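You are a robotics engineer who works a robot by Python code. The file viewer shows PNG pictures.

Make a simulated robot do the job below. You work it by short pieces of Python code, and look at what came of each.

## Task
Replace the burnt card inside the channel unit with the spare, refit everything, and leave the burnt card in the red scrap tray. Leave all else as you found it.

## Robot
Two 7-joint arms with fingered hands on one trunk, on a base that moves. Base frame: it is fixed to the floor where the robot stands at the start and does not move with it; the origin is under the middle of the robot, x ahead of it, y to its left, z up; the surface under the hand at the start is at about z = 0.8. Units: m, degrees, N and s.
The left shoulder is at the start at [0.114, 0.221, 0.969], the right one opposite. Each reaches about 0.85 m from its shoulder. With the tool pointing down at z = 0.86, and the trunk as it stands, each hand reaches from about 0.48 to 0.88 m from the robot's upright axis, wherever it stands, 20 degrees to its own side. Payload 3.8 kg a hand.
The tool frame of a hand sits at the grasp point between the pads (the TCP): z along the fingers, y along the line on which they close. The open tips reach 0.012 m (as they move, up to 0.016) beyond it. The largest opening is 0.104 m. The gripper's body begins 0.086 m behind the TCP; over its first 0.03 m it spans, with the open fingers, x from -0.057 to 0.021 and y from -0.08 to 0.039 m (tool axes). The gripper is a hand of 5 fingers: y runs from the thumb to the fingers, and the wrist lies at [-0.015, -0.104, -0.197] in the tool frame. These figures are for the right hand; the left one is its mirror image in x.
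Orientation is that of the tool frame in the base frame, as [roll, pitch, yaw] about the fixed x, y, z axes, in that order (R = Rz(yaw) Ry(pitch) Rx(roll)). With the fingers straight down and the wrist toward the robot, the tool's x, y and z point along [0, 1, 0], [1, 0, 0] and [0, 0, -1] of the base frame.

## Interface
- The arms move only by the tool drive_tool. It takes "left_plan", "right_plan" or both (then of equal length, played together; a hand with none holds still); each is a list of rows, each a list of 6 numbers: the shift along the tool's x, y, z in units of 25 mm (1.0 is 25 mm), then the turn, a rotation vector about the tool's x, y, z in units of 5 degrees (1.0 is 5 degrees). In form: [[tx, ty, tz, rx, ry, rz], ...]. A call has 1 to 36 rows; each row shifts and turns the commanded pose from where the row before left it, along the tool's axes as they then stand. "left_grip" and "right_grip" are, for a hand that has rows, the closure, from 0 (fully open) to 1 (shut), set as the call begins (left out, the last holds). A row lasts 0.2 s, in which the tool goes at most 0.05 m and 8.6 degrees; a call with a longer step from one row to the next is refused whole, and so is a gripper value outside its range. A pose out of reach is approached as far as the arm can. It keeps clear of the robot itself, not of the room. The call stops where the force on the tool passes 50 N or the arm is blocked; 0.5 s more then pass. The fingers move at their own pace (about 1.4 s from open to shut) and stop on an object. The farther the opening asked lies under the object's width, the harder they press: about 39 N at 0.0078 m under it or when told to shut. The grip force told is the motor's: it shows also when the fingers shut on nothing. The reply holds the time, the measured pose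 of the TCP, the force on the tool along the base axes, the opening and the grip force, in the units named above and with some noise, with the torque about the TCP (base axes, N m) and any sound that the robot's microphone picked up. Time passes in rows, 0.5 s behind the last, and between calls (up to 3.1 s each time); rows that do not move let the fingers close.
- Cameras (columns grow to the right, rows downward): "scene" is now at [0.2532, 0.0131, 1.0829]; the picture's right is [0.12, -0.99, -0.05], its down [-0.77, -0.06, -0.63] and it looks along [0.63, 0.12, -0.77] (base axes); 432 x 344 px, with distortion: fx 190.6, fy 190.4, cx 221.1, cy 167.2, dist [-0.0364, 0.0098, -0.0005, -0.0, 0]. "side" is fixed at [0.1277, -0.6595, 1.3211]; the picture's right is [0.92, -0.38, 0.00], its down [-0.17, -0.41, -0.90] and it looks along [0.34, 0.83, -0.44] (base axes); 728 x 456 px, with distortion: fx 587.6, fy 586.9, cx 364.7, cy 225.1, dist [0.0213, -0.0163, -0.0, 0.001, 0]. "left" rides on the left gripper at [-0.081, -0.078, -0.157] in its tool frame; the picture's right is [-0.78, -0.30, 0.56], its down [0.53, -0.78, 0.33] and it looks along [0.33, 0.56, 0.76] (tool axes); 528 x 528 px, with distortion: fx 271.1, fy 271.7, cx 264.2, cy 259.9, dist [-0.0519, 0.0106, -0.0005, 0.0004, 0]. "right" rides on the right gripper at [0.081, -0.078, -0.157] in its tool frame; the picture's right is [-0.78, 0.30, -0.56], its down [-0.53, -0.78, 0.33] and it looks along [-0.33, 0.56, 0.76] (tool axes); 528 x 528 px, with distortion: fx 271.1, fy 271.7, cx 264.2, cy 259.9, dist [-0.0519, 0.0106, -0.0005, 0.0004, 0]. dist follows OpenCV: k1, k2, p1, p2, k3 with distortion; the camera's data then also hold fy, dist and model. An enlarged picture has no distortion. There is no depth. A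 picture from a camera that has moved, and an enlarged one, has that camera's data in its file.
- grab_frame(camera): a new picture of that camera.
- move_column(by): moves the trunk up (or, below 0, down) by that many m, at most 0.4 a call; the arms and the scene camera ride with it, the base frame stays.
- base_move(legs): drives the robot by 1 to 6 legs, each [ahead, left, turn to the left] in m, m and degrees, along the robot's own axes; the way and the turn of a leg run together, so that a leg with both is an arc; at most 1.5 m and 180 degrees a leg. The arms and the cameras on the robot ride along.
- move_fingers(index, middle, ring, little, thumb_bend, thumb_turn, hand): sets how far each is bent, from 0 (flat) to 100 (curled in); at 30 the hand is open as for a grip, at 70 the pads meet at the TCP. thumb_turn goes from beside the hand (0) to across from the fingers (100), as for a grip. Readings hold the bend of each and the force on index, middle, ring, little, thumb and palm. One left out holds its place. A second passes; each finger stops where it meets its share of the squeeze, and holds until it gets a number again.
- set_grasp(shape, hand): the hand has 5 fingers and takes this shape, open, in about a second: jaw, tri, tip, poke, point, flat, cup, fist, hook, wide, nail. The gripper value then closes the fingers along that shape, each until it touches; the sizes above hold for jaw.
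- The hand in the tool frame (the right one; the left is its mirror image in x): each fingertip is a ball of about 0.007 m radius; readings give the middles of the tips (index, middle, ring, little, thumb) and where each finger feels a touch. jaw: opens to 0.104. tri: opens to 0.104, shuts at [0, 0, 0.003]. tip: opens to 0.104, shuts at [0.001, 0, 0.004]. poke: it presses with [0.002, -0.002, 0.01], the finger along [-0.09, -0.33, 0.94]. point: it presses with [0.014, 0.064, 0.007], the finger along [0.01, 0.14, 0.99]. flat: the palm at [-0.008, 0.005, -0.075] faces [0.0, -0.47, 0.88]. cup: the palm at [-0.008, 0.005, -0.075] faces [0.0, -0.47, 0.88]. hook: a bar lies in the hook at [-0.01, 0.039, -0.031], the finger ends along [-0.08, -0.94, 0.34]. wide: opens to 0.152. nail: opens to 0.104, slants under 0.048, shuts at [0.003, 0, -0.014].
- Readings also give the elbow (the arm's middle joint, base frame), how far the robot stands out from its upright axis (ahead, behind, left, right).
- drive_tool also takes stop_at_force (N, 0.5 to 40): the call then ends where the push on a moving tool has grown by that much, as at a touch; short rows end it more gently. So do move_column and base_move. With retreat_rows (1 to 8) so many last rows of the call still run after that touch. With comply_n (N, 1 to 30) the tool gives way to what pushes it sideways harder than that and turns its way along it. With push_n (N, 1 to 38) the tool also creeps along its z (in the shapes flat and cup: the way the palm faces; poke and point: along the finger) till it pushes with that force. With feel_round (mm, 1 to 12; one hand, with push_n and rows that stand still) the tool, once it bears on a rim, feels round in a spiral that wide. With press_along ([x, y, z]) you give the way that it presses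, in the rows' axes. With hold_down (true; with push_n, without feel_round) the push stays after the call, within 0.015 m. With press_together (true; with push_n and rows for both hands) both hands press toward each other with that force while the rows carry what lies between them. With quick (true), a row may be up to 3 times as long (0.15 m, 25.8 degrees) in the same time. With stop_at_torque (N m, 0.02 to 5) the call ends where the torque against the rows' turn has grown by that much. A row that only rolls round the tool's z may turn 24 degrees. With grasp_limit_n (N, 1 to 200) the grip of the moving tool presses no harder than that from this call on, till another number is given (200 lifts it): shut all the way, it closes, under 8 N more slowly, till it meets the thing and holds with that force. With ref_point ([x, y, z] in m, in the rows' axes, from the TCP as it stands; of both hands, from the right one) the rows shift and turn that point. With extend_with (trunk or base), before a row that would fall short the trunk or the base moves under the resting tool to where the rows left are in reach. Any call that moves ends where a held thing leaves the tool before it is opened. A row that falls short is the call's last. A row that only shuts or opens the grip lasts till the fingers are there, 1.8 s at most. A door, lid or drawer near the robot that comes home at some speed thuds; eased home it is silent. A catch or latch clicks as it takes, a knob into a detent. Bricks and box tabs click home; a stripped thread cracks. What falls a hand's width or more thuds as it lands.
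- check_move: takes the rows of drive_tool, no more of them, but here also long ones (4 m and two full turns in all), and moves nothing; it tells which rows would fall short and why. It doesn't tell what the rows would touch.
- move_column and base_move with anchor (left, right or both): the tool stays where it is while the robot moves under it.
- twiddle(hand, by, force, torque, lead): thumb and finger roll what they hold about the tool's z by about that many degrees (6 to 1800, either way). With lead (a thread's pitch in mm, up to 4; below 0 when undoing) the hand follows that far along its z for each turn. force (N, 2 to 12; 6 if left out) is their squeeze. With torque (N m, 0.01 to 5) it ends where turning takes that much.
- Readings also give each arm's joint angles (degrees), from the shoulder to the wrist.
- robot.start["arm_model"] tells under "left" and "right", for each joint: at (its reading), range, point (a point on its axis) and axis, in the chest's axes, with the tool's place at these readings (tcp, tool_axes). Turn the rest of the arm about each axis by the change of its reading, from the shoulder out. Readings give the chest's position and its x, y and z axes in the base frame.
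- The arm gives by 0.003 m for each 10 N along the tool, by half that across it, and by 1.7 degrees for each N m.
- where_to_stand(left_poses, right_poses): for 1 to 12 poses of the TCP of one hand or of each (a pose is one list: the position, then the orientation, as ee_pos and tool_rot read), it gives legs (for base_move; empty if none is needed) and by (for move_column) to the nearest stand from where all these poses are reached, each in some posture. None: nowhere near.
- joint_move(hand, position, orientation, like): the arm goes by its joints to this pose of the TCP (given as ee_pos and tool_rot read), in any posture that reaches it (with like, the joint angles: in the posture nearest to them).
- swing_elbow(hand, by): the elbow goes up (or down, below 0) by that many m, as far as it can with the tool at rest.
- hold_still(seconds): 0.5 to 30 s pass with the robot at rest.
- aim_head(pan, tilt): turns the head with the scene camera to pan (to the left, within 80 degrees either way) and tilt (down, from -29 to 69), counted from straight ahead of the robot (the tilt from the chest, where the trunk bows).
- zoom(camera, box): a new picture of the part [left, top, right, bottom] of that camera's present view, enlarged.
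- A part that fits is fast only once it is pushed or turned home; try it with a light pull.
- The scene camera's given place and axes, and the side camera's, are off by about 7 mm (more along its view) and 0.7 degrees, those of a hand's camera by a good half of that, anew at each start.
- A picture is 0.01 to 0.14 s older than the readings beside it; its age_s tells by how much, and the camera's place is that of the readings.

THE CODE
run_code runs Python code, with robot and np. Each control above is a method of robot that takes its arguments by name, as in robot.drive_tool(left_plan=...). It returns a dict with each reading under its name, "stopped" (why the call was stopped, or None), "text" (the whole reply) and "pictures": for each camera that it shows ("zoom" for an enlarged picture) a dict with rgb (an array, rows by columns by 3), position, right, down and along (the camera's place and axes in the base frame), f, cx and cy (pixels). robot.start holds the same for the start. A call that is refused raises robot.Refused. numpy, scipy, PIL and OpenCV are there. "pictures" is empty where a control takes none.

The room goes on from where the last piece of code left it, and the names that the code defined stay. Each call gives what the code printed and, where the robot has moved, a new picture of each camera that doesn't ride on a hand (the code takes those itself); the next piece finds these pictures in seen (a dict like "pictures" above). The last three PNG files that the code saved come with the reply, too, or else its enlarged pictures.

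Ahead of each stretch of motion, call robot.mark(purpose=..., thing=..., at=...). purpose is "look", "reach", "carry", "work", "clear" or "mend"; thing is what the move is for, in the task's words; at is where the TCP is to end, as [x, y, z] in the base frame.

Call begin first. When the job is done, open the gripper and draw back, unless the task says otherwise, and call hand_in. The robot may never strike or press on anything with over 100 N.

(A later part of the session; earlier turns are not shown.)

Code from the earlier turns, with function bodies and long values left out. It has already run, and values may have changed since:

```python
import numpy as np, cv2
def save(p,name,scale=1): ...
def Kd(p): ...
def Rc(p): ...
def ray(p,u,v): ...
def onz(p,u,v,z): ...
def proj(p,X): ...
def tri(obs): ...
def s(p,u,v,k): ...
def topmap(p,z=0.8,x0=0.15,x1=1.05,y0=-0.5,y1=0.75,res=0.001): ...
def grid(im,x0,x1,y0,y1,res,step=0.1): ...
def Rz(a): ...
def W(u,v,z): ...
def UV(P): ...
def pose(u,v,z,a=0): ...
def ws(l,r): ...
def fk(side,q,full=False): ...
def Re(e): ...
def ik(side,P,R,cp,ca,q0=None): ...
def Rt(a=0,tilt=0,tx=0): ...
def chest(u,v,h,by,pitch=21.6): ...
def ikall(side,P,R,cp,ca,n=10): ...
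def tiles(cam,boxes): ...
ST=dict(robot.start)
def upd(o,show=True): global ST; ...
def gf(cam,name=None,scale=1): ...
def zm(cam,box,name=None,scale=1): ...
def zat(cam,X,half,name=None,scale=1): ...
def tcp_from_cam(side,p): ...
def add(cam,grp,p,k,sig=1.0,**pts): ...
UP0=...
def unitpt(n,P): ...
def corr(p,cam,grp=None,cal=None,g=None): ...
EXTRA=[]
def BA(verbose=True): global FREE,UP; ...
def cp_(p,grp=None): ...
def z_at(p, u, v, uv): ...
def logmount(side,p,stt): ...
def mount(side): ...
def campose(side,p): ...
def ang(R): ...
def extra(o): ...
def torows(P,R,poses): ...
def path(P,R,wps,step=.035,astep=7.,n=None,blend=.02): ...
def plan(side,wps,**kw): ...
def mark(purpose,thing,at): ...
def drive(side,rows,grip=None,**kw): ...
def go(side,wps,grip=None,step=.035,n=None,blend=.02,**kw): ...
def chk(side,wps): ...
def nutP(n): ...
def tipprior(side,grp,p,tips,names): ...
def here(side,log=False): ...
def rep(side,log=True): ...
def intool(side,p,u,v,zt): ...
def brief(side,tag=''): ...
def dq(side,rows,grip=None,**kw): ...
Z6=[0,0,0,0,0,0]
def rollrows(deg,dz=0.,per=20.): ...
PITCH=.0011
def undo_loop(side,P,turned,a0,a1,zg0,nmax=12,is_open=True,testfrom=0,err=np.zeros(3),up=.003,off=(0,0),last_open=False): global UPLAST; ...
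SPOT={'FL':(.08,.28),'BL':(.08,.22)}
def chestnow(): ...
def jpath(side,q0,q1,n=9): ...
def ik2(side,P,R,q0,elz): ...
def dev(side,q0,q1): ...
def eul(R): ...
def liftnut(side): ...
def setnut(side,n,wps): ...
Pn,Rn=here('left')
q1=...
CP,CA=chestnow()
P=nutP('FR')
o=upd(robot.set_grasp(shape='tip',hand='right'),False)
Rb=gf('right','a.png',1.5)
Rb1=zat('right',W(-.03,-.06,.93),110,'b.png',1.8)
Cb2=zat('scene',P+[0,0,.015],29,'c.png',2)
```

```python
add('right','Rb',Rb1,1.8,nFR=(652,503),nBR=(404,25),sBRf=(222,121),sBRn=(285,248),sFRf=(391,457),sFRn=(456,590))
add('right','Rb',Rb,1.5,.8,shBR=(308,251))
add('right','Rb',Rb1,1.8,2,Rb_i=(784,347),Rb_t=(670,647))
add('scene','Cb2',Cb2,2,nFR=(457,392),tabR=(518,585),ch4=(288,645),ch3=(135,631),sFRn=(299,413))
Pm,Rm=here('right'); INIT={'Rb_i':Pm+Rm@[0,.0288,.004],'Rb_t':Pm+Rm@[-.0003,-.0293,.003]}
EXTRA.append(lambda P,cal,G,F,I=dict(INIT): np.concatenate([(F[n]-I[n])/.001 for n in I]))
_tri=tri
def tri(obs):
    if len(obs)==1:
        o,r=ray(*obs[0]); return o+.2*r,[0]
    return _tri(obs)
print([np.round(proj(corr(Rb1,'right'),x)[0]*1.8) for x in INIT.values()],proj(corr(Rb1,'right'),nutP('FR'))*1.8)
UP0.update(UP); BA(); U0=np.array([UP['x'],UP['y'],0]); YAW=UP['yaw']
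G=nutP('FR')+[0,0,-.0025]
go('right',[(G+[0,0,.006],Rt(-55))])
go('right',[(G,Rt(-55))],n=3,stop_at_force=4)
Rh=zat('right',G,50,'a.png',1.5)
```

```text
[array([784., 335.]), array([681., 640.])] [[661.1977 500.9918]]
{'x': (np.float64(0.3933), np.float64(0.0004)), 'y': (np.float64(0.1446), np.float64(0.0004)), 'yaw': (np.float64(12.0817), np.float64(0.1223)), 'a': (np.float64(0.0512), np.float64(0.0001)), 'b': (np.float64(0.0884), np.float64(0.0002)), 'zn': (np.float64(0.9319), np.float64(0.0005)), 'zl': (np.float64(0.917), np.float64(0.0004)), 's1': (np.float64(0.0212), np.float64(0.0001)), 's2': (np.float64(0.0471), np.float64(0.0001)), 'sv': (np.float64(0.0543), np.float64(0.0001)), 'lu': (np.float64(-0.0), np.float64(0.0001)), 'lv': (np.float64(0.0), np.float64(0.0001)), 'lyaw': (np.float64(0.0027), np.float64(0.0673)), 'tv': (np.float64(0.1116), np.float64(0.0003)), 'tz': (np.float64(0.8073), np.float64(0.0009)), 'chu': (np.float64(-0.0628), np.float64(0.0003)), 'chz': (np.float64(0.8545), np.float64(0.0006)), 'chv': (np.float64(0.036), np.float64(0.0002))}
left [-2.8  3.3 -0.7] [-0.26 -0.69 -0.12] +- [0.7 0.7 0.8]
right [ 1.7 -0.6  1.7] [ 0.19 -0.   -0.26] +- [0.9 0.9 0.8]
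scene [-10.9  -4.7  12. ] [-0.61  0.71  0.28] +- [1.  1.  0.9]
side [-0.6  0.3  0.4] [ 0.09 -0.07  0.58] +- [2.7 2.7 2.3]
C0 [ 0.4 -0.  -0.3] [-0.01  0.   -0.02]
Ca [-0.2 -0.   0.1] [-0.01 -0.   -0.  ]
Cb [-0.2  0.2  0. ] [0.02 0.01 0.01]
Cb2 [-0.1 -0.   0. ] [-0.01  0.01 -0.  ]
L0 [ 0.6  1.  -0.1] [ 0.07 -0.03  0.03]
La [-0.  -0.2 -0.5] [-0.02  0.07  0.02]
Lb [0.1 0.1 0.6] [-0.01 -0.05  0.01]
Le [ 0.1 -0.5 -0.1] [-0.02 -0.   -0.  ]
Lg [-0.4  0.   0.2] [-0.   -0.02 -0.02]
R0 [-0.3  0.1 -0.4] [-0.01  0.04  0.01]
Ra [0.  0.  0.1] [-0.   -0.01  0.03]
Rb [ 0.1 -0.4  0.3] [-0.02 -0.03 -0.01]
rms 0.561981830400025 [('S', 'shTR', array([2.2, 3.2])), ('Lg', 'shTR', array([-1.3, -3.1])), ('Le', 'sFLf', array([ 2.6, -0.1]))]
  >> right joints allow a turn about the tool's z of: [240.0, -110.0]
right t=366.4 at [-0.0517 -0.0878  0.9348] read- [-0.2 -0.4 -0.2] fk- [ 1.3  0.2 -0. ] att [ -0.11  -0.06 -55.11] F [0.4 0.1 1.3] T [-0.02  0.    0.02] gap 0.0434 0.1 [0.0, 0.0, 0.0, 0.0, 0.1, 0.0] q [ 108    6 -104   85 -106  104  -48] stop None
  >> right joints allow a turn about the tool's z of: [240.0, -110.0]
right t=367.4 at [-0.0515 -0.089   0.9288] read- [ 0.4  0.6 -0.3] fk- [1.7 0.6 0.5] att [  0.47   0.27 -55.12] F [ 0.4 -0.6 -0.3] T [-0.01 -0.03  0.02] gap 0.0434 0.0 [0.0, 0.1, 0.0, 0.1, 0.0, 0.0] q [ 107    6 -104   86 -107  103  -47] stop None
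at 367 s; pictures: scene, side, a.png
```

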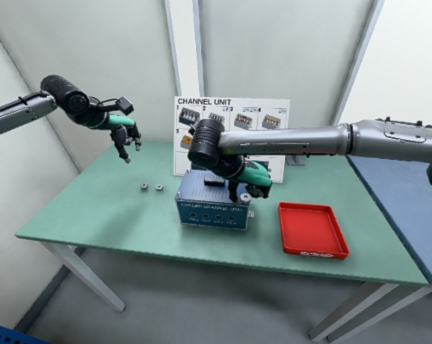

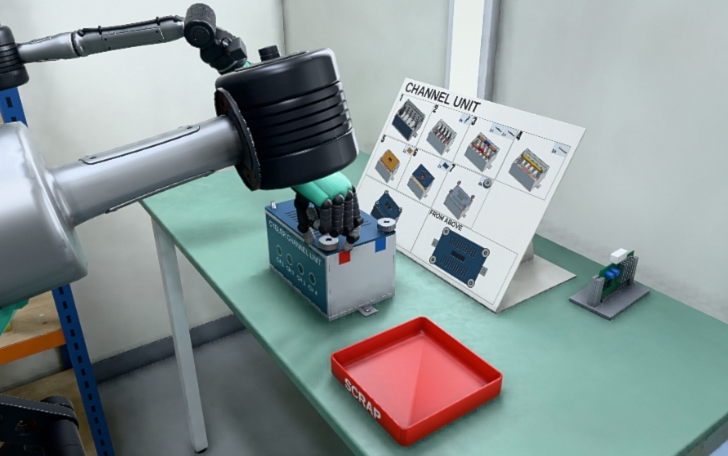

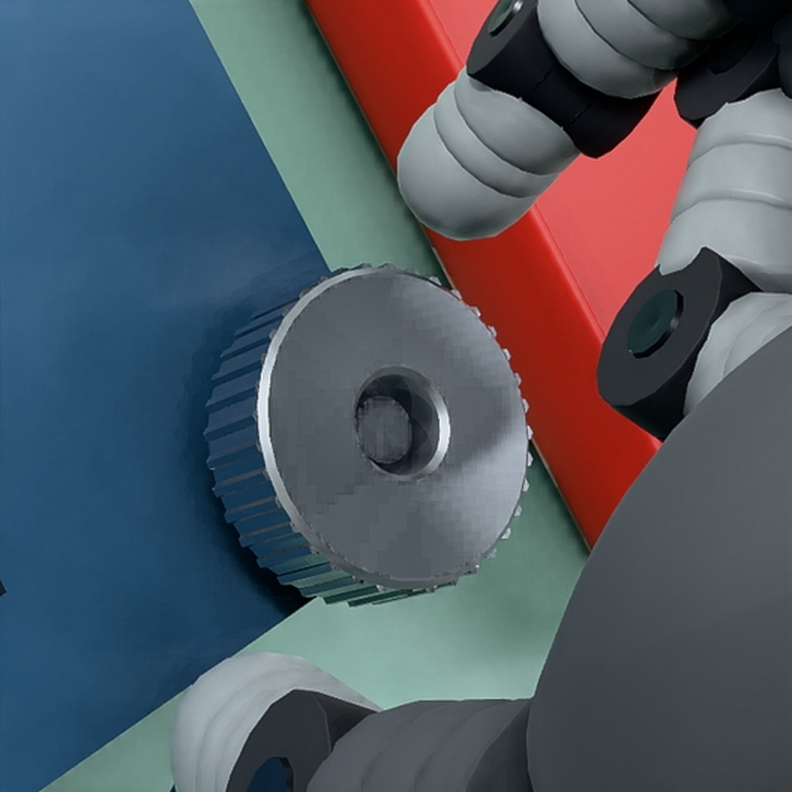

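```python
mark('work','front right thumb nut',G)
dq('right',[[0,0,-.025,0,0,0]]+[[0,0,0,0,0,-.4]]*6,grip=1.0,grasp_limit_n=11,stop_at_torque=0.07); Pn,Rn,F,T=brief('right','crack')
UPLAST=0.
dq('right',rollrows(45-ang(Rn)[2],.0),grip=1.0,grasp_limit_n=9); brief('right','100')
turned,free=undo_loop('right',nutP('FR'),100,-55,45,.9293,nmax=6,is_open=False,testfrom=1450,up=.003)
print(turned,free)
Le=zat('right',nutP('FR'),50,'a.png',1.5); Ce=zat('side',nutP('FR'),38,'c.png',1.2)
```

```text
crack t=371.0 [-0.0511 -0.0888  0.9294] [  0.24   0.21 -43.08] F [ 0.7 -0.2 -1.2] Tz -0.01 gap 0.0217 10.1 9.9 [ 109   10 -105   92 -110   98  -55] 
100 t=372.7 [-0.0508 -0.0892  0.9297] [-0.   -0.25 45.02] F [ 2.6  0.7 -1.2] Tz 0.00 gap 0.0218 8.9 7.3 [ 110   35 -107  106 -104   45 -146] 
200 [-0.1 -0.7  1.6] t=378.1 [-0.0497 -0.0878  0.9318] [-0.13 -0.67 45.23] F [2.1 1.2 0.3] Tz 0.00 gap 0.0198 8.7 7.0 [ 112   35 -108  106 -103   44 -146] 
300 [-0.8 -0.3  2. ] t=384.0 [-0.0506 -0.0895  0.9317] [-0.23 -0.52 45.46] F [ 2.2 -0.1 -0.2] Tz -0.03 gap 0.0211 8.5 6.7 [ 111   35 -108  106 -103   44 -146] 
400 [-0.3 -0.1  0.4] t=389.7 [-0.0509 -0.0875  0.9316] [-0.06 -0.55 45.16] F [1.6 0.8 0.3] Tz -0.05 gap 0.0196 8.4 7.6 [ 110   35 -107  105 -103   44 -146] 
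500 [0.1 0.7 1. ] t=395.5 [-0.0516 -0.0891  0.9317] [ 0.09 -0.28 45.12] F [ 0.3 -0.2 -0.6] Tz -0.03 gap 0.0222 6.9 7.7 [ 112   35 -108  106 -102   44 -146] 
600 [-0.5  0.2 -0.5] t=401.2 [-0.0513 -0.0879  0.9315] [-0.   -0.32 45.46] F [0.9 0.3 0.3] Tz -0.05 gap 0.0218 7.7 7.5 [ 112   35 -108  106 -102   44 -146] 
700 [ 0.6 -0.6 -1.6] t=407.5 [-0.0502 -0.0887  0.9304] [ 0.15 -0.41 45.49] F [-0.5  1.6  0.3] Tz -0.01 gap 0.0181 9.2 7.9 [ 112   34 -109  106 -102   43 -146] 
700 False
at 407 s; pictures: scene, side, a.png, c.png
```

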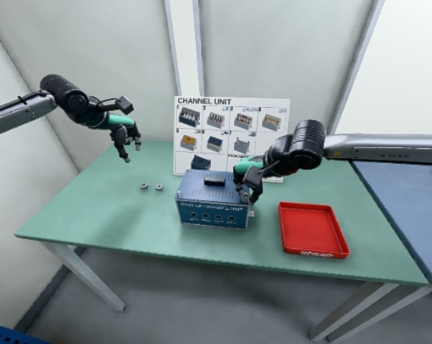

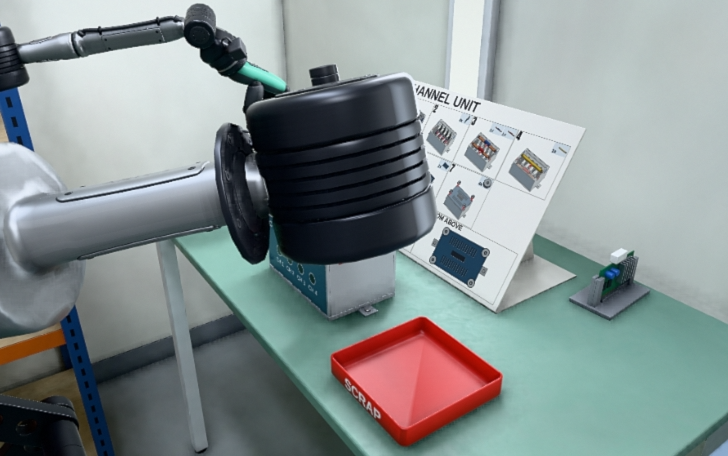

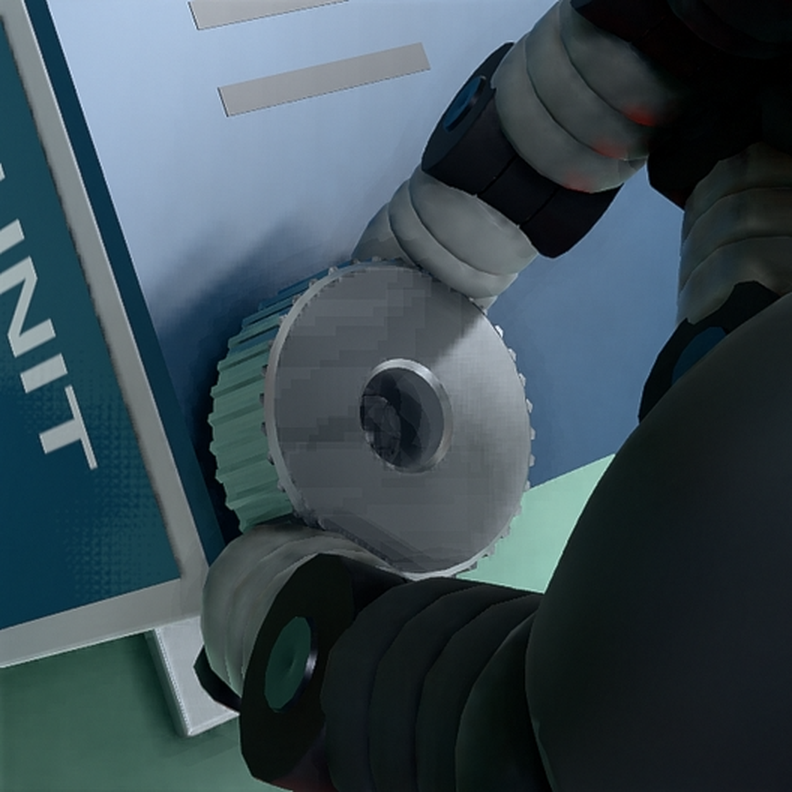

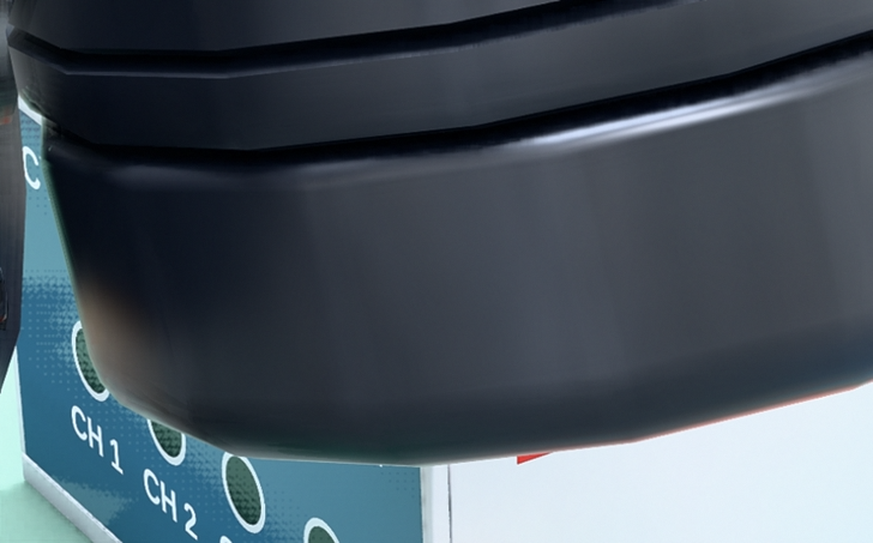

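```python
import inspect
def undo_loop(side,P,turned,a0,a1,zg0,nmax=12,is_open=True,testfrom=0,err=np.zeros(3),up=.003,off=(0,0)):
    global UPLAST
    for i in range(nmax):
        if not is_open:
            Pn,Rn=here(side)
            rows=rollrows(a0-a1,-UPLAST+(a1-a0)/360*PITCH+err[2]); rows[0][0],rows[0][1]=(Rn.T@np.array([err[0],err[1],0]))[:2]/.025
            dq(side,[Z6]+rows,grip=0.6)
            if ST['stopped']: brief(side,'open'); return turned,False
        Pn,Rn=here(side,True); tgt=np.array([P[0],P[1],zg0+turned/360*PITCH])+Rz(YAW)@[off[0],off[1],0]; err=.3*(tgt-Pn); e0=np.round((UV(Pn)-UV(tgt))*1e3,1)
        test=turned+(a1-a0)>=testfrom; UPLAST=up if test else (a1-a0)/360*PITCH
        dq(side,[Z6]+rollrows(a1-a0,UPLAST)+([Z6,Z6,Z6] if test else []),grip=1.0,grasp_limit_n=9); turned+=a1-a0; is_open=False
        Pn,Rn,F,T=brief(side,'%d %s'%(turned,e0))
        if ST['stopped'] or ST[side+'_finger_gap']<.013: return turned,False
        if test and F[2]>-.9: return turned,True
    return turned,False
def liftnut(side):
    dq(side,[[0,0,-.08,0,0,0]]*3+[[0,0,-.16,0,0,0]]*2,stop_at_force=3); Pn,Rn,F,T=brief(side,'lift')
    return ST['stopped'] is None and ST[side+'_finger_gap']>.014
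SPOT.update(FR=(.11,-.33),BR=(.11,-.27))
turned,free=undo_loop('right',nutP('FR'),turned,-55,45,.9293,nmax=11,is_open=False,testfrom=1500,up=.003)
print(turned,free)
u,v=SPOT['FR']
if free:
    mark('carry','front right thumb nut',W(u,v,.813))
    if liftnut('right'):
        Le=zat('right',here('right')[0],50,'a.png',1.5)
        setnut('right','FR',[(W(-.05,-.095,.968),Rt(43)),(W(u-.04,v+.06,.95),Rt(8)),(W(u,v,.89),Rt(0)),(W(u,v,.823),Rt(0))])
Le=zat('right',here('right')[0],50,'b.png',1.5)
```

```text
800 [ 0.1 -1.1  0.2] t=414.5 [-0.0509 -0.0877  0.9308] [-0.08 -0.49 45.31] F [0.9 1.2 0.5] Tz 0.00 gap 0.0219 9.1 6.6 [ 112   34 -109  106 -102   43 -146] 
900 [-0.4 -1.  -0.6] t=419.9 [-0.0496 -0.0884  0.932 ] [-0.05 -0.78 45.31] F [0.8 0.5 0.5] Tz -0.03 gap 0.0226 8.0 6.3 [ 112   34 -110  106 -102   42 -145] 
1000 [-0.2 -0.1 -0.3] t=426.1 [-0.0509 -0.0883  0.9317] [ 0.08 -0.39 45.14] F [-0.7  0.1  0.2] Tz 0.01 gap 0.0226 7.6 7.0 [ 113   34 -110  106 -102   43 -145] 
1100 [-0.2  0.1  0.6] t=432.1 [-0.0504 -0.0888  0.9339] [ 0.03 -0.49 45.46] F [-0.8 -0.3 -0.5] Tz -0.05 gap 0.0217 7.5 7.7 [ 114   34 -111  106 -101   42 -146] 
1200 [ 0.1 -0.6  1. ] t=437.7 [-0.0493 -0.0878  0.9339] [ 0.02 -0.5  45.38] F [ 1.1  0.2 -0.1] Tz -0.05 gap 0.0185 8.2 7.3 [ 113   34 -110  105 -101   42 -146] 
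1300 [ 1.1  0.2 -0. ] t=444.1 [-0.0503 -0.0873  0.9337] [-0.14 -0.49 45.68] F [-0.4  0.8 -0.9] Tz -0.07 gap 0.0207 7.3 7.4 [ 114   34 -111  106 -101   42 -146] 
1400 [ 0.3  0.1 -0.5] t=450.6 [-0.0501 -0.0869  0.9336] [ 0.2  -0.4  45.17] F [-2.2  1.6  0.3] Tz 0.01 gap 0.0217 8.1 7.6 [ 114   34 -111  105 -100   42 -146] 
1500 [ 0.8 -0.8  0.7] t=456.1 [-0.0503 -0.0882  0.9354] [-0.15 -0.71 45.34] F [ 0.2  2.1 -1.5] Tz -0.04 gap 0.023 8.8 5.8 [ 114   34 -111  106 -101   42 -146] 
1600 [-0.8  0.7  0.2] t=462.6 [-0.0512 -0.0876  0.9373] [-0.   -0.42 45.21] F [ 0.1 -0.5  0.2] Tz 0.03 gap 0.022 8.4 7.9 [ 114   34 -111  106 -101   42 -145] 
1600 True
lift t=464.0 [-0.0517 -0.0877  0.9513] [ 0.01 -0.43 45.26] F [ 0.5 -0.7 -1. ] Tz 0.00 gap 0.022 8.2 8.2 [ 116   34 -110  106  -99   43 -146] 
  >> right_touch: [[-0.0012, 0.0129, 0.0042], -, -, -, [0.0011, -0.0138, 0.003]] | right joints allow a turn about the tool's z of: [80.0, -10.0]
right t=467.0 at [ 0.1105 -0.3308  0.8221] read- [-0.3 -0.2  0.4] fk- [-1.4 -0.7 -0. ] att [-0.21  0.11 -0.11] F [ 0.6  0.3 -0.9] T [ 0.02  0.05 -0.02] gap 0.0219 9.2 [8.1, 0.0, 0.1, 0.0, 8.1, 0.0] q [ 103   38 -121   74 -110   37 -126] stop None
  >> stopped in row 6 (right hand): the force on the tool changed by as much as was asked; the commanded pose now lies on the row's line, as far along as the tool got
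touch t=468.8 [ 0.1089 -0.3307  0.8123] [-0.22  0.08 -0.14] F [ 0.6 -0.1  0.5] Tz 0.02 gap 0.0219 8.4 8.3 [ 102   38 -121   73 -111   36 -126] stopped in row 6 (right hand): the force on the tool changed by as much as was asked; the commanded pose now lies on the row's line, as far along as the tool got
at 469 s; pictures: scene, side, a.png, b.png
```

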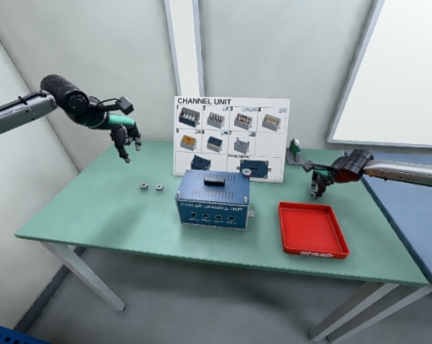

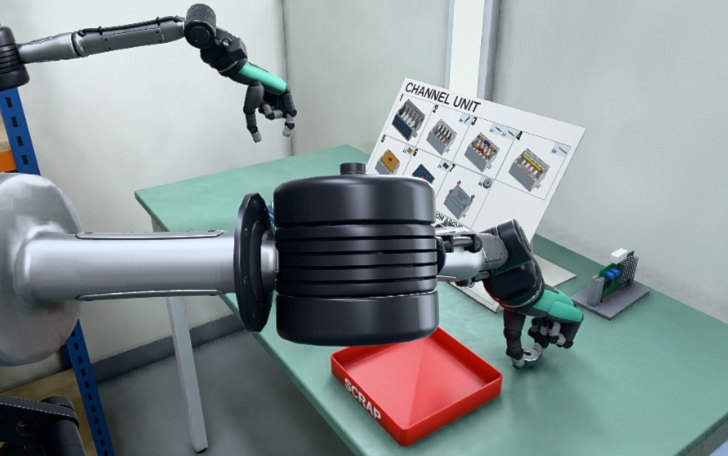

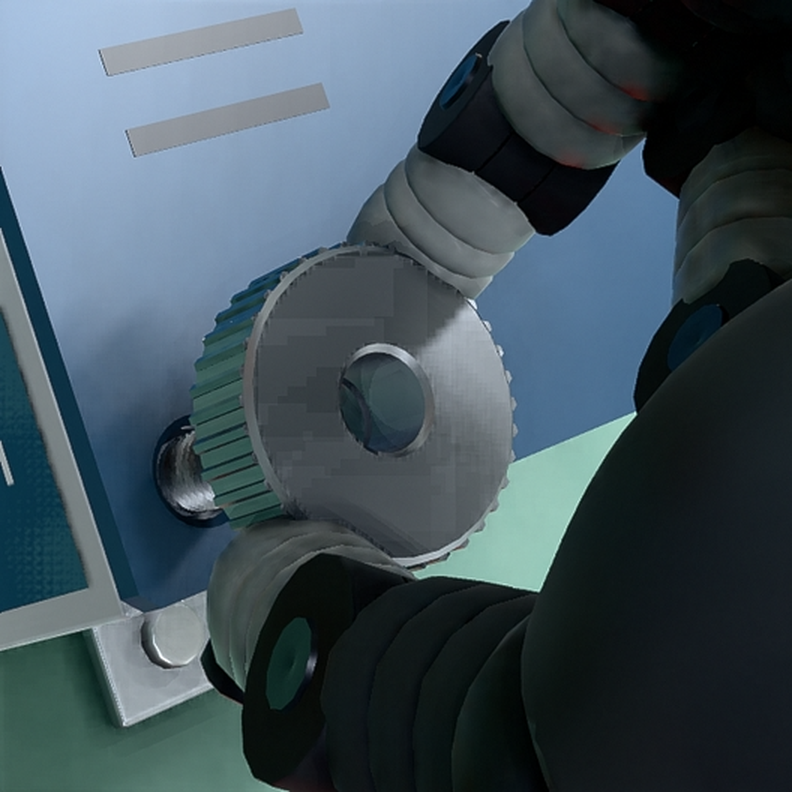

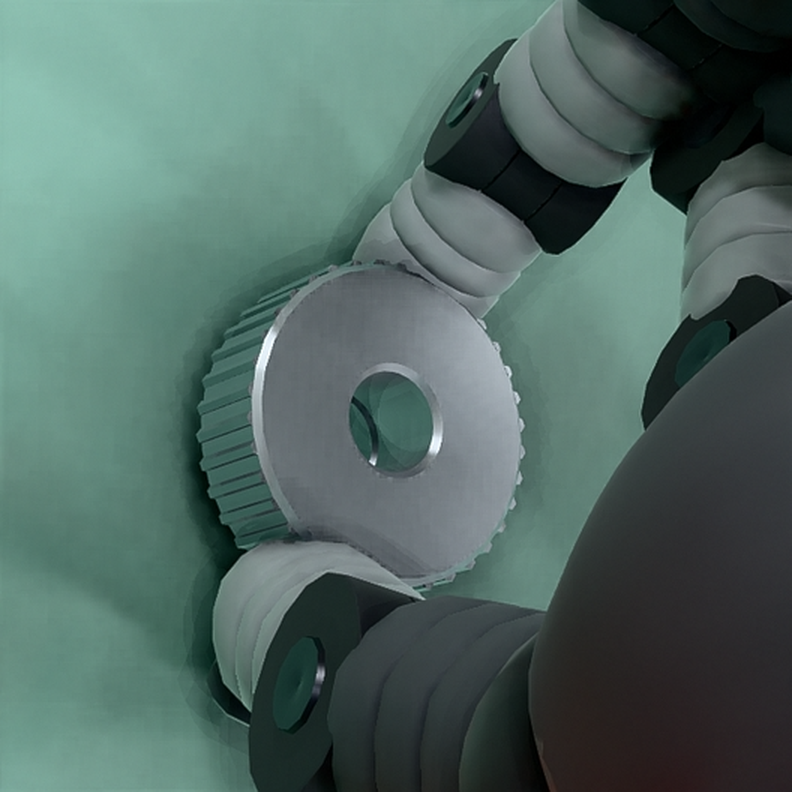

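```python
Rsp0=zat('right',W(.335,-.295,.86),60,'a.png',1.5)
G=nutP('BR')+[0,0,-.0023]; mark('reach','back right thumb nut',G)
Pn,Rn=here('right')
drive('right',[Z6]+torows(Pn,Rn,path(Pn,Rn,[(Pn+[0,0,.06],Rn),(W(.08,-.24,.965),Rt(-25)),(G+[0,0,.045],Rt(-55)),(G+[0,0,.008],Rt(-55))],blend=.025)),grip=0.58)
go('right',[(G,Rt(-55))],n=3,stop_at_force=4)
Rh=zat('right',G,50,'b.png',1.5)
```

```text
>> right joints allow a turn about the tool's z of: [20.0, -100.0]
right t=473.1 at [ 0.0514 -0.0881  0.9377] read- [-0.9 -0.   0.3] fk- [-1.4 -0.9  1.1] att [  0.07   0.03 -54.8 ] F [-0.8 -0.  -0.5] T [ 0.04  0.02 -0.03] gap 0.0431 0.1 [0.1, 0.1, 0.0, 0.0, 0.0, 0.1] q [ 106   -5 -106   54 -108   95  -67] stop None
  >> right joints allow a turn about the tool's z of: [20.0, -100.0]
right t=474.2 at [ 0.0517 -0.0888  0.9312] read- [ 0.4 -0.6 -0.8] fk- [-1.2 -1.2 -0.4] att [ -0.03   0.14 -55.34] F [ 0.2 -0.6  1.2] T [ 0.01 -0.   -0.01] gap 0.0431 0.1 [0.0, 0.0, 0.1, 0.0, 0.1, 0.0] q [ 101   -4 -100   53 -115   98  -68] stop None
at 474 s; pictures: scene, side, a.png, b.png
```

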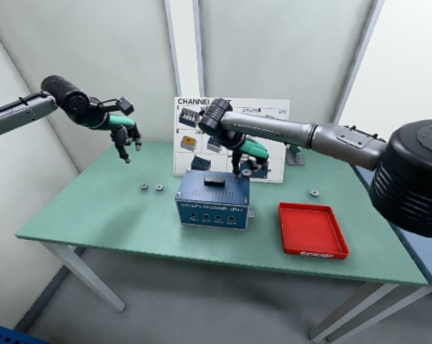

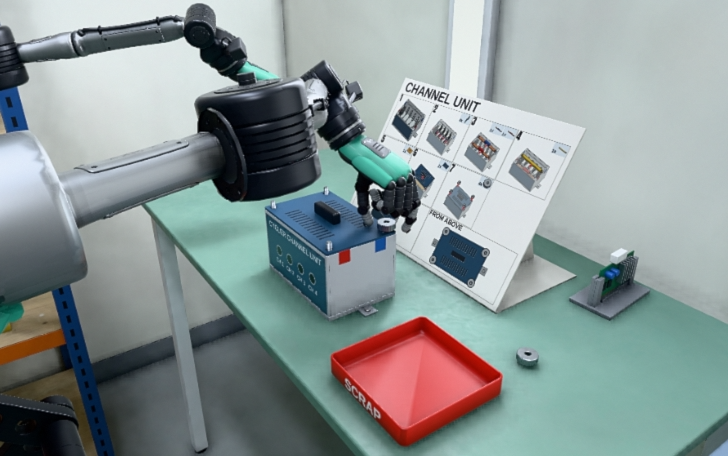

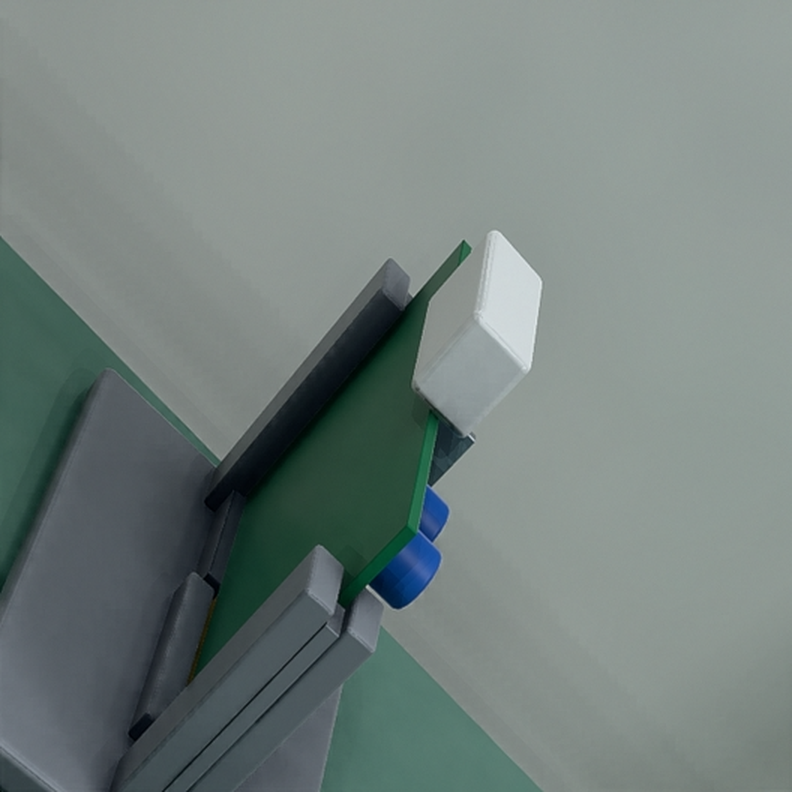

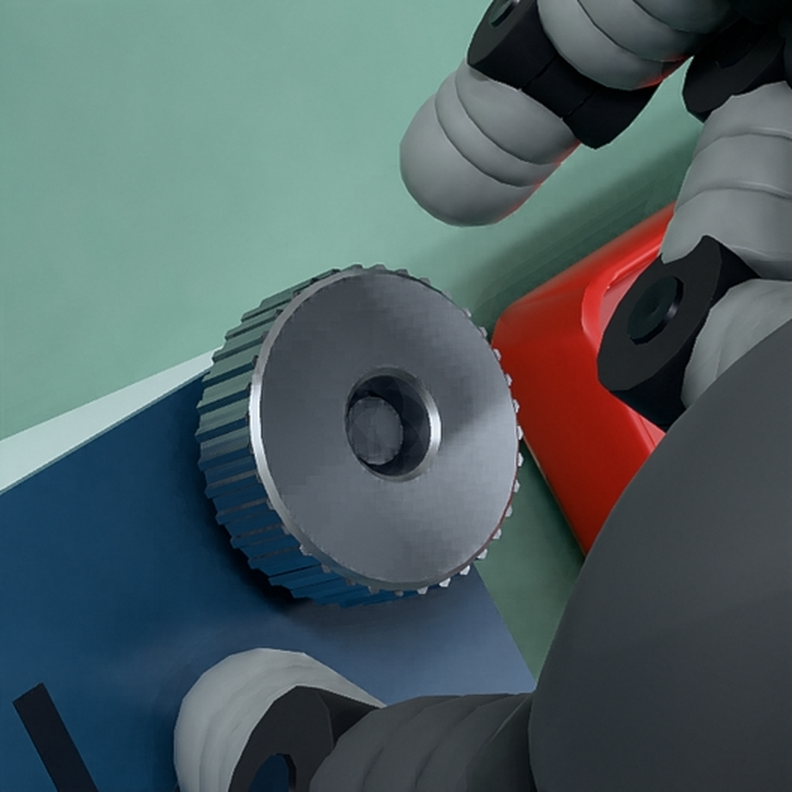

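```python
mark('work','back right thumb nut',G)
UPLAST=0.
dq('right',[[0,0,.055,0,0,0],Z6,Z6,[0,0,0,0,0,-1]]+rollrows(88,.0),grip=1.0,grasp_limit_n=9); brief('right','93')
turned,free=undo_loop('right',nutP('BR'),93,-55,38,.9292,nmax=18,is_open=False,testfrom=1560,up=.003)
print(turned,free)
u,v=SPOT['BR']
if free:
    mark('carry','back right thumb nut',W(u,v,.813))
    if liftnut('right'):
        Le=zat('right',here('right')[0],50,'a.png',1.5)
        setnut('right','BR',[(W(.052,-.095,.968),Rt(36)),(W(u-.015,v+.03,.955),Rt(8)),(W(u,v,.89),Rt(0)),(W(u,v,.823),Rt(0))])
Le=zat('right',here('right')[0],50,'b.png',1.5)
```

```text
93 t=476.5 [ 0.0516 -0.0886  0.9299] [-0.14 -0.17 38.21] F [ 2.9  0.9 -0.4] Tz -0.03 gap 0.0208 10.1 6.9 [  99   25  -95   80 -102   50 -158] 
186 [-0.3  0.2 -0.2] t=482.3 [ 0.0513 -0.088   0.9299] [-0.02 -0.01 37.82] F [ 0.  -0.7  0.9] Tz -0.03 gap 0.0229 7.3 7.6 [  98   25  -93   80 -103   52 -158] 
279 [-0.4  0.3 -0.4] t=488.2 [ 0.0513 -0.0886  0.9299] [ 0.16 -0.2  37.78] F [ 1.1 -0.1 -0.6] Tz -0.01 gap 0.0189 8.9 8.0 [  99   25  -94   80 -102   51 -158] 
372 [-0.5 -0.6  1.2] t=494.0 [ 0.0514 -0.088   0.9309] [ 0.03 -0.25 38.21] F [ 0.7 -0.2 -0.6] Tz -0.06 gap 0.0211 8.2 8.0 [  98   25  -93   80 -102   51 -158] 
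465 [-0.5 -1.   0.1] t=499.8 [ 0.052  -0.0873  0.9308] [ 0.28 -0.15 37.94] F [0.6 1.  0.7] Tz -0.04 gap 0.02 9.2 8.1 [  98   25  -94   80 -102   51 -158] 
558 [ 0.1  0.6 -0.3] t=505.6 [ 0.0526 -0.0865  0.9304] [-0.11 -0.46 38.18] F [2.6 1.1 0.8] Tz -0.05 gap 0.0172 10.2 7.1 [  98   25  -94   80 -102   51 -158] 
651 [ 0.3 -1.2  0.9] t=511.4 [ 0.0515 -0.0884  0.9321] [ 0.1  -0.19 37.83] F [ 0.3 -0.7  0. ] Tz -0.04 gap 0.0203 8.5 8.2 [  96   25  -91   80 -104   52 -158] 
744 [-0.3 -0.3 -0. ] t=517.6 [ 0.0527 -0.0876  0.9318] [ 0.17 -0.29 38.02] F [-0.  -0.5 -0.4] Tz 0.00 gap 0.0185 8.8 8.9 [  97   25  -92   80 -103   52 -158] 
837 [-0.3 -0.2  0.4] t=523.6 [ 0.0522 -0.0889  0.9322] [ 0.04  0.03 38.22] F [0.1 0.2 0.3] Tz -0.04 gap 0.0214 8.0 8.8 [  98   25  -93   80 -102   52 -158] 
930 [ 1.3 -0.   0.6] t=530.2 [ 0.0517 -0.0879  0.9332] [-0.04 -0.27 38.03] F [-3.3  1.1  0.1] Tz -0.02 gap 0.0213 8.0 9.4 [  98   25  -92   80 -103   52 -158] 
1023 [-0.3  0.4 -0.2] t=535.8 [ 0.0509 -0.0879  0.9329] [ 0.23  0.09 37.82] F [-2.2 -2.  -0.1] Tz -0.04 gap 0.021 7.0 10.1 [  98   25  -93   80 -102   52 -158] 
1116 [0.4 1.4 0.3] t=541.5 [ 0.0518 -0.0877  0.9332] [ 0.22 -0.04 37.83] F [-0.4  2.   0. ] Tz -0.04 gap 0.0213 7.9 7.8 [  98   25  -93   79 -102   52 -158] 
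1209 [0.7 0.7 0.6] t=547.4 [ 0.0514 -0.0876  0.9345] [ 0.08 -0.21 38.15] F [-0.1  1.  -1. ] Tz -0.05 gap 0.0206 9.3 8.2 [  99   25  -94   80 -102   51 -158] 
1302 [ 0.8 -0.8  0.6] t=553.2 [ 0.0527 -0.087   0.9341] [-0.03 -0.27 38.  ] F [ 1.8  1.8 -0.1] Tz -0.03 gap 0.0182 10.4 7.0 [  97   25  -91   80 -104   53 -158] 
1395 [0.6 0.4 1.4] t=559.5 [ 0.0523 -0.0873  0.9348] [ 0.22 -0.34 37.63] F [ 1.7 -0.3  0.4] Tz -0.02 gap 0.0199 9.3 8.1 [  98   25  -92   80 -103   52 -157] 
1488 [-0.5 -0.5  0.4] t=565.1 [ 0.0503 -0.0878  0.9353] [ 0.01 -0.18 38.1 ] F [ 3.1 -0.4 -0.4] Tz -0.01 gap 0.0182 9.9 7.5 [  98   25  -92   80 -103   52 -158] 
1581 [-1.7 -0.2 -0.1] t=571.2 [ 0.0522 -0.0884  0.9363] [ 0.08 -0.25 37.85] F [ 1.1 -0.7  0.1] Tz 0.01 gap 0.0209 8.7 8.3 [  98   25  -93   80 -102   52 -158] 
1581 True
lift t=572.6 [ 0.051  -0.0885  0.9514] [ 0.23 -0.32 37.72] F [-0.3  0.4 -0.2] Tz -0.02 gap 0.022 8.3 8.2 [ 100   26  -92   80 -102   54 -158] 
  >> right_touch: [[0.0005, 0.0133, 0.0039], -, -, -, [0.0009, -0.0133, 0.0026]] | right joints allow a turn about the tool's z of: [80.0, -20.0]
right t=575.7 at [ 0.1105 -0.2717  0.8232] read- [ 0.1 -0.7 -0.4] fk- [-0.8  1.6  1.8] att [-0.44  0.27  0.43] F [ 0.3  0.  -0.1] T [ 0.03 -0.02  0.01] gap 0.0222 8.7 [8.3, 0.0, 0.0, 0.0, 8.3, 0.0] q [  90   35  -99   73 -122   49 -126] stop None
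  >> stopped in row 7 (right hand): the force on the tool changed by as much as was asked; the commanded pose now lies on the row's line, as far along as the tool got
touch t=577.7 [ 0.1106 -0.2713  0.8124] [-0.36  0.2   0.35] F [-0.2 -0.5  0.6] Tz -0.03 gap 0.0226 8.4 8.0 [  89   34 -100   72 -123   48 -126] stopped in row 7 (right hand): the force on the tool changed by as much as was asked; the commanded pose now lies on the row's line, as far along as the tool got
at 578 s; pictures: scene, side, a.png, b.png
```

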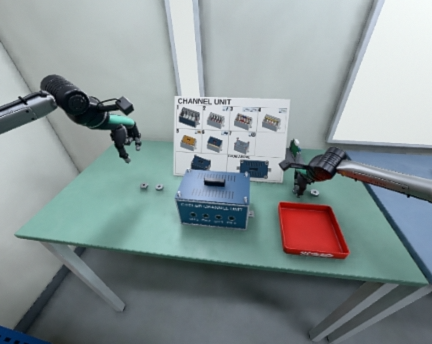

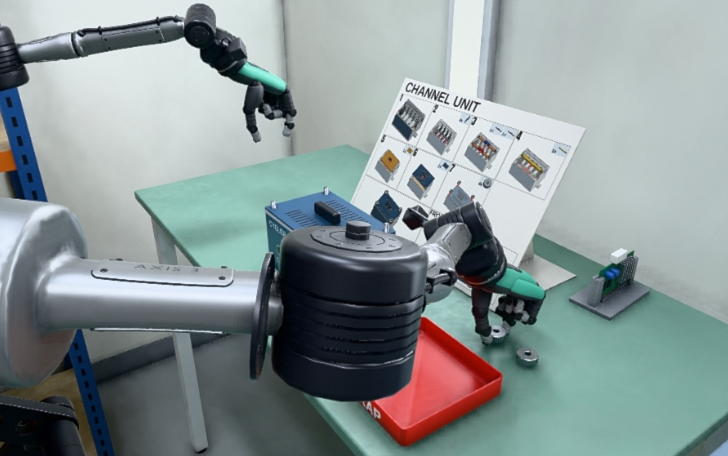

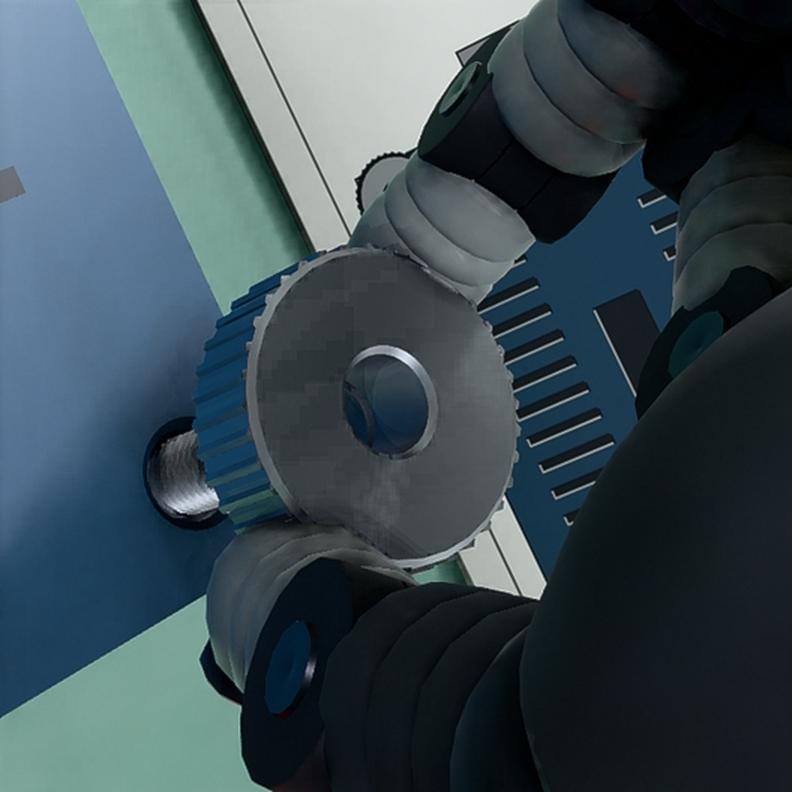

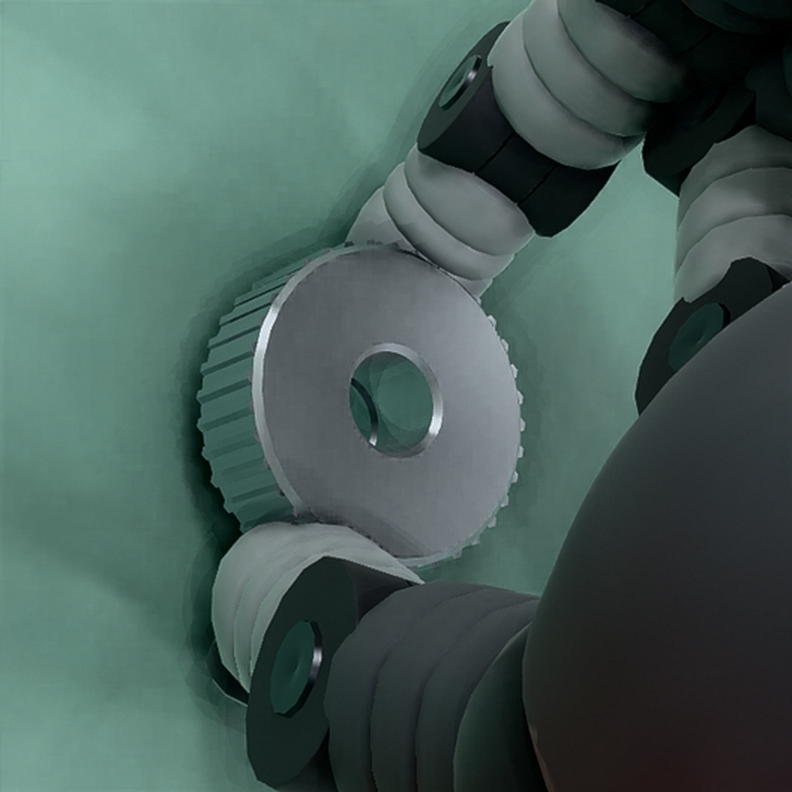

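```python
mark('clear','back right thumb nut',W(.03,-.32,1.0))
Pn,Rn=here('right')
drive('right',[Z6]+torows(Pn,Rn,path(Pn,Rn,[(Pn+[0,0,.06],Rn),(W(.03,-.32,1.0),Rt(15))])),grip=0.58)
mark('reach','lid',W(0,0,.931))
o=upd(robot.set_grasp(shape='tri',hand='left'),False); extra(o)
go('left',[(W(.005,.02,.985),Rt(0)),(W(0,0,.962),Rt(0))],grip=0.65)
print(ST['left_fingertips'])
La2=zat('left',W(0,0,.93),100,'a.png',1.7); Ra2=zat('right',W(0,0,.92),70,'b.png',1.7); Ca2=zat('scene',W(0,0,.92),36,'c.png',2)
```

```text
>> right joints allow a turn about the tool's z of: [150.0, -10.0]
right t=581.0 at [ 0.0299 -0.3191  0.9984] read- [-0.1 -0.4 -0.2] fk- [0.2 0.3 2.6] att [ 0.01 -0.08 14.54] F [-0.2  0.2  0.5] T [ 0.02 -0.   -0.01] gap 0.0449 0.0 [0.0, 0.1, 0.0, 0.0, 0.0, 0.1] q [ 104   58  -90   99 -104   62 -150] stop None
  >> left joints allow a turn about the tool's z of: [150.0, -140.0]
left t=584.2 at [0.0005 0.0011 0.9624] read- [ 0.2 -0.2  0.3] fk- [0.2 0.6 1.8] att [ 0.13 -0.03 -0.23] F [-1.2 -0.8  0.3] T [ 0.01 -0.03 -0.01] gap 0.0368 0.1 [0.1, 0.0, 0.0, 0.1, 0.0, 0.0] q [ 94  42 -84 106  55 -78  65] stop None
[[-0.009, 0.0245, 0.004], [0.0087, 0.0258, 0.0044], [0.0252, -0.0067, -0.0547], [0.0361, -0.0078, -0.0621], [0.0003, -0.0258, 0.0028]]
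at 584 s; pictures: scene, side, a.png, b.png, c.png
```

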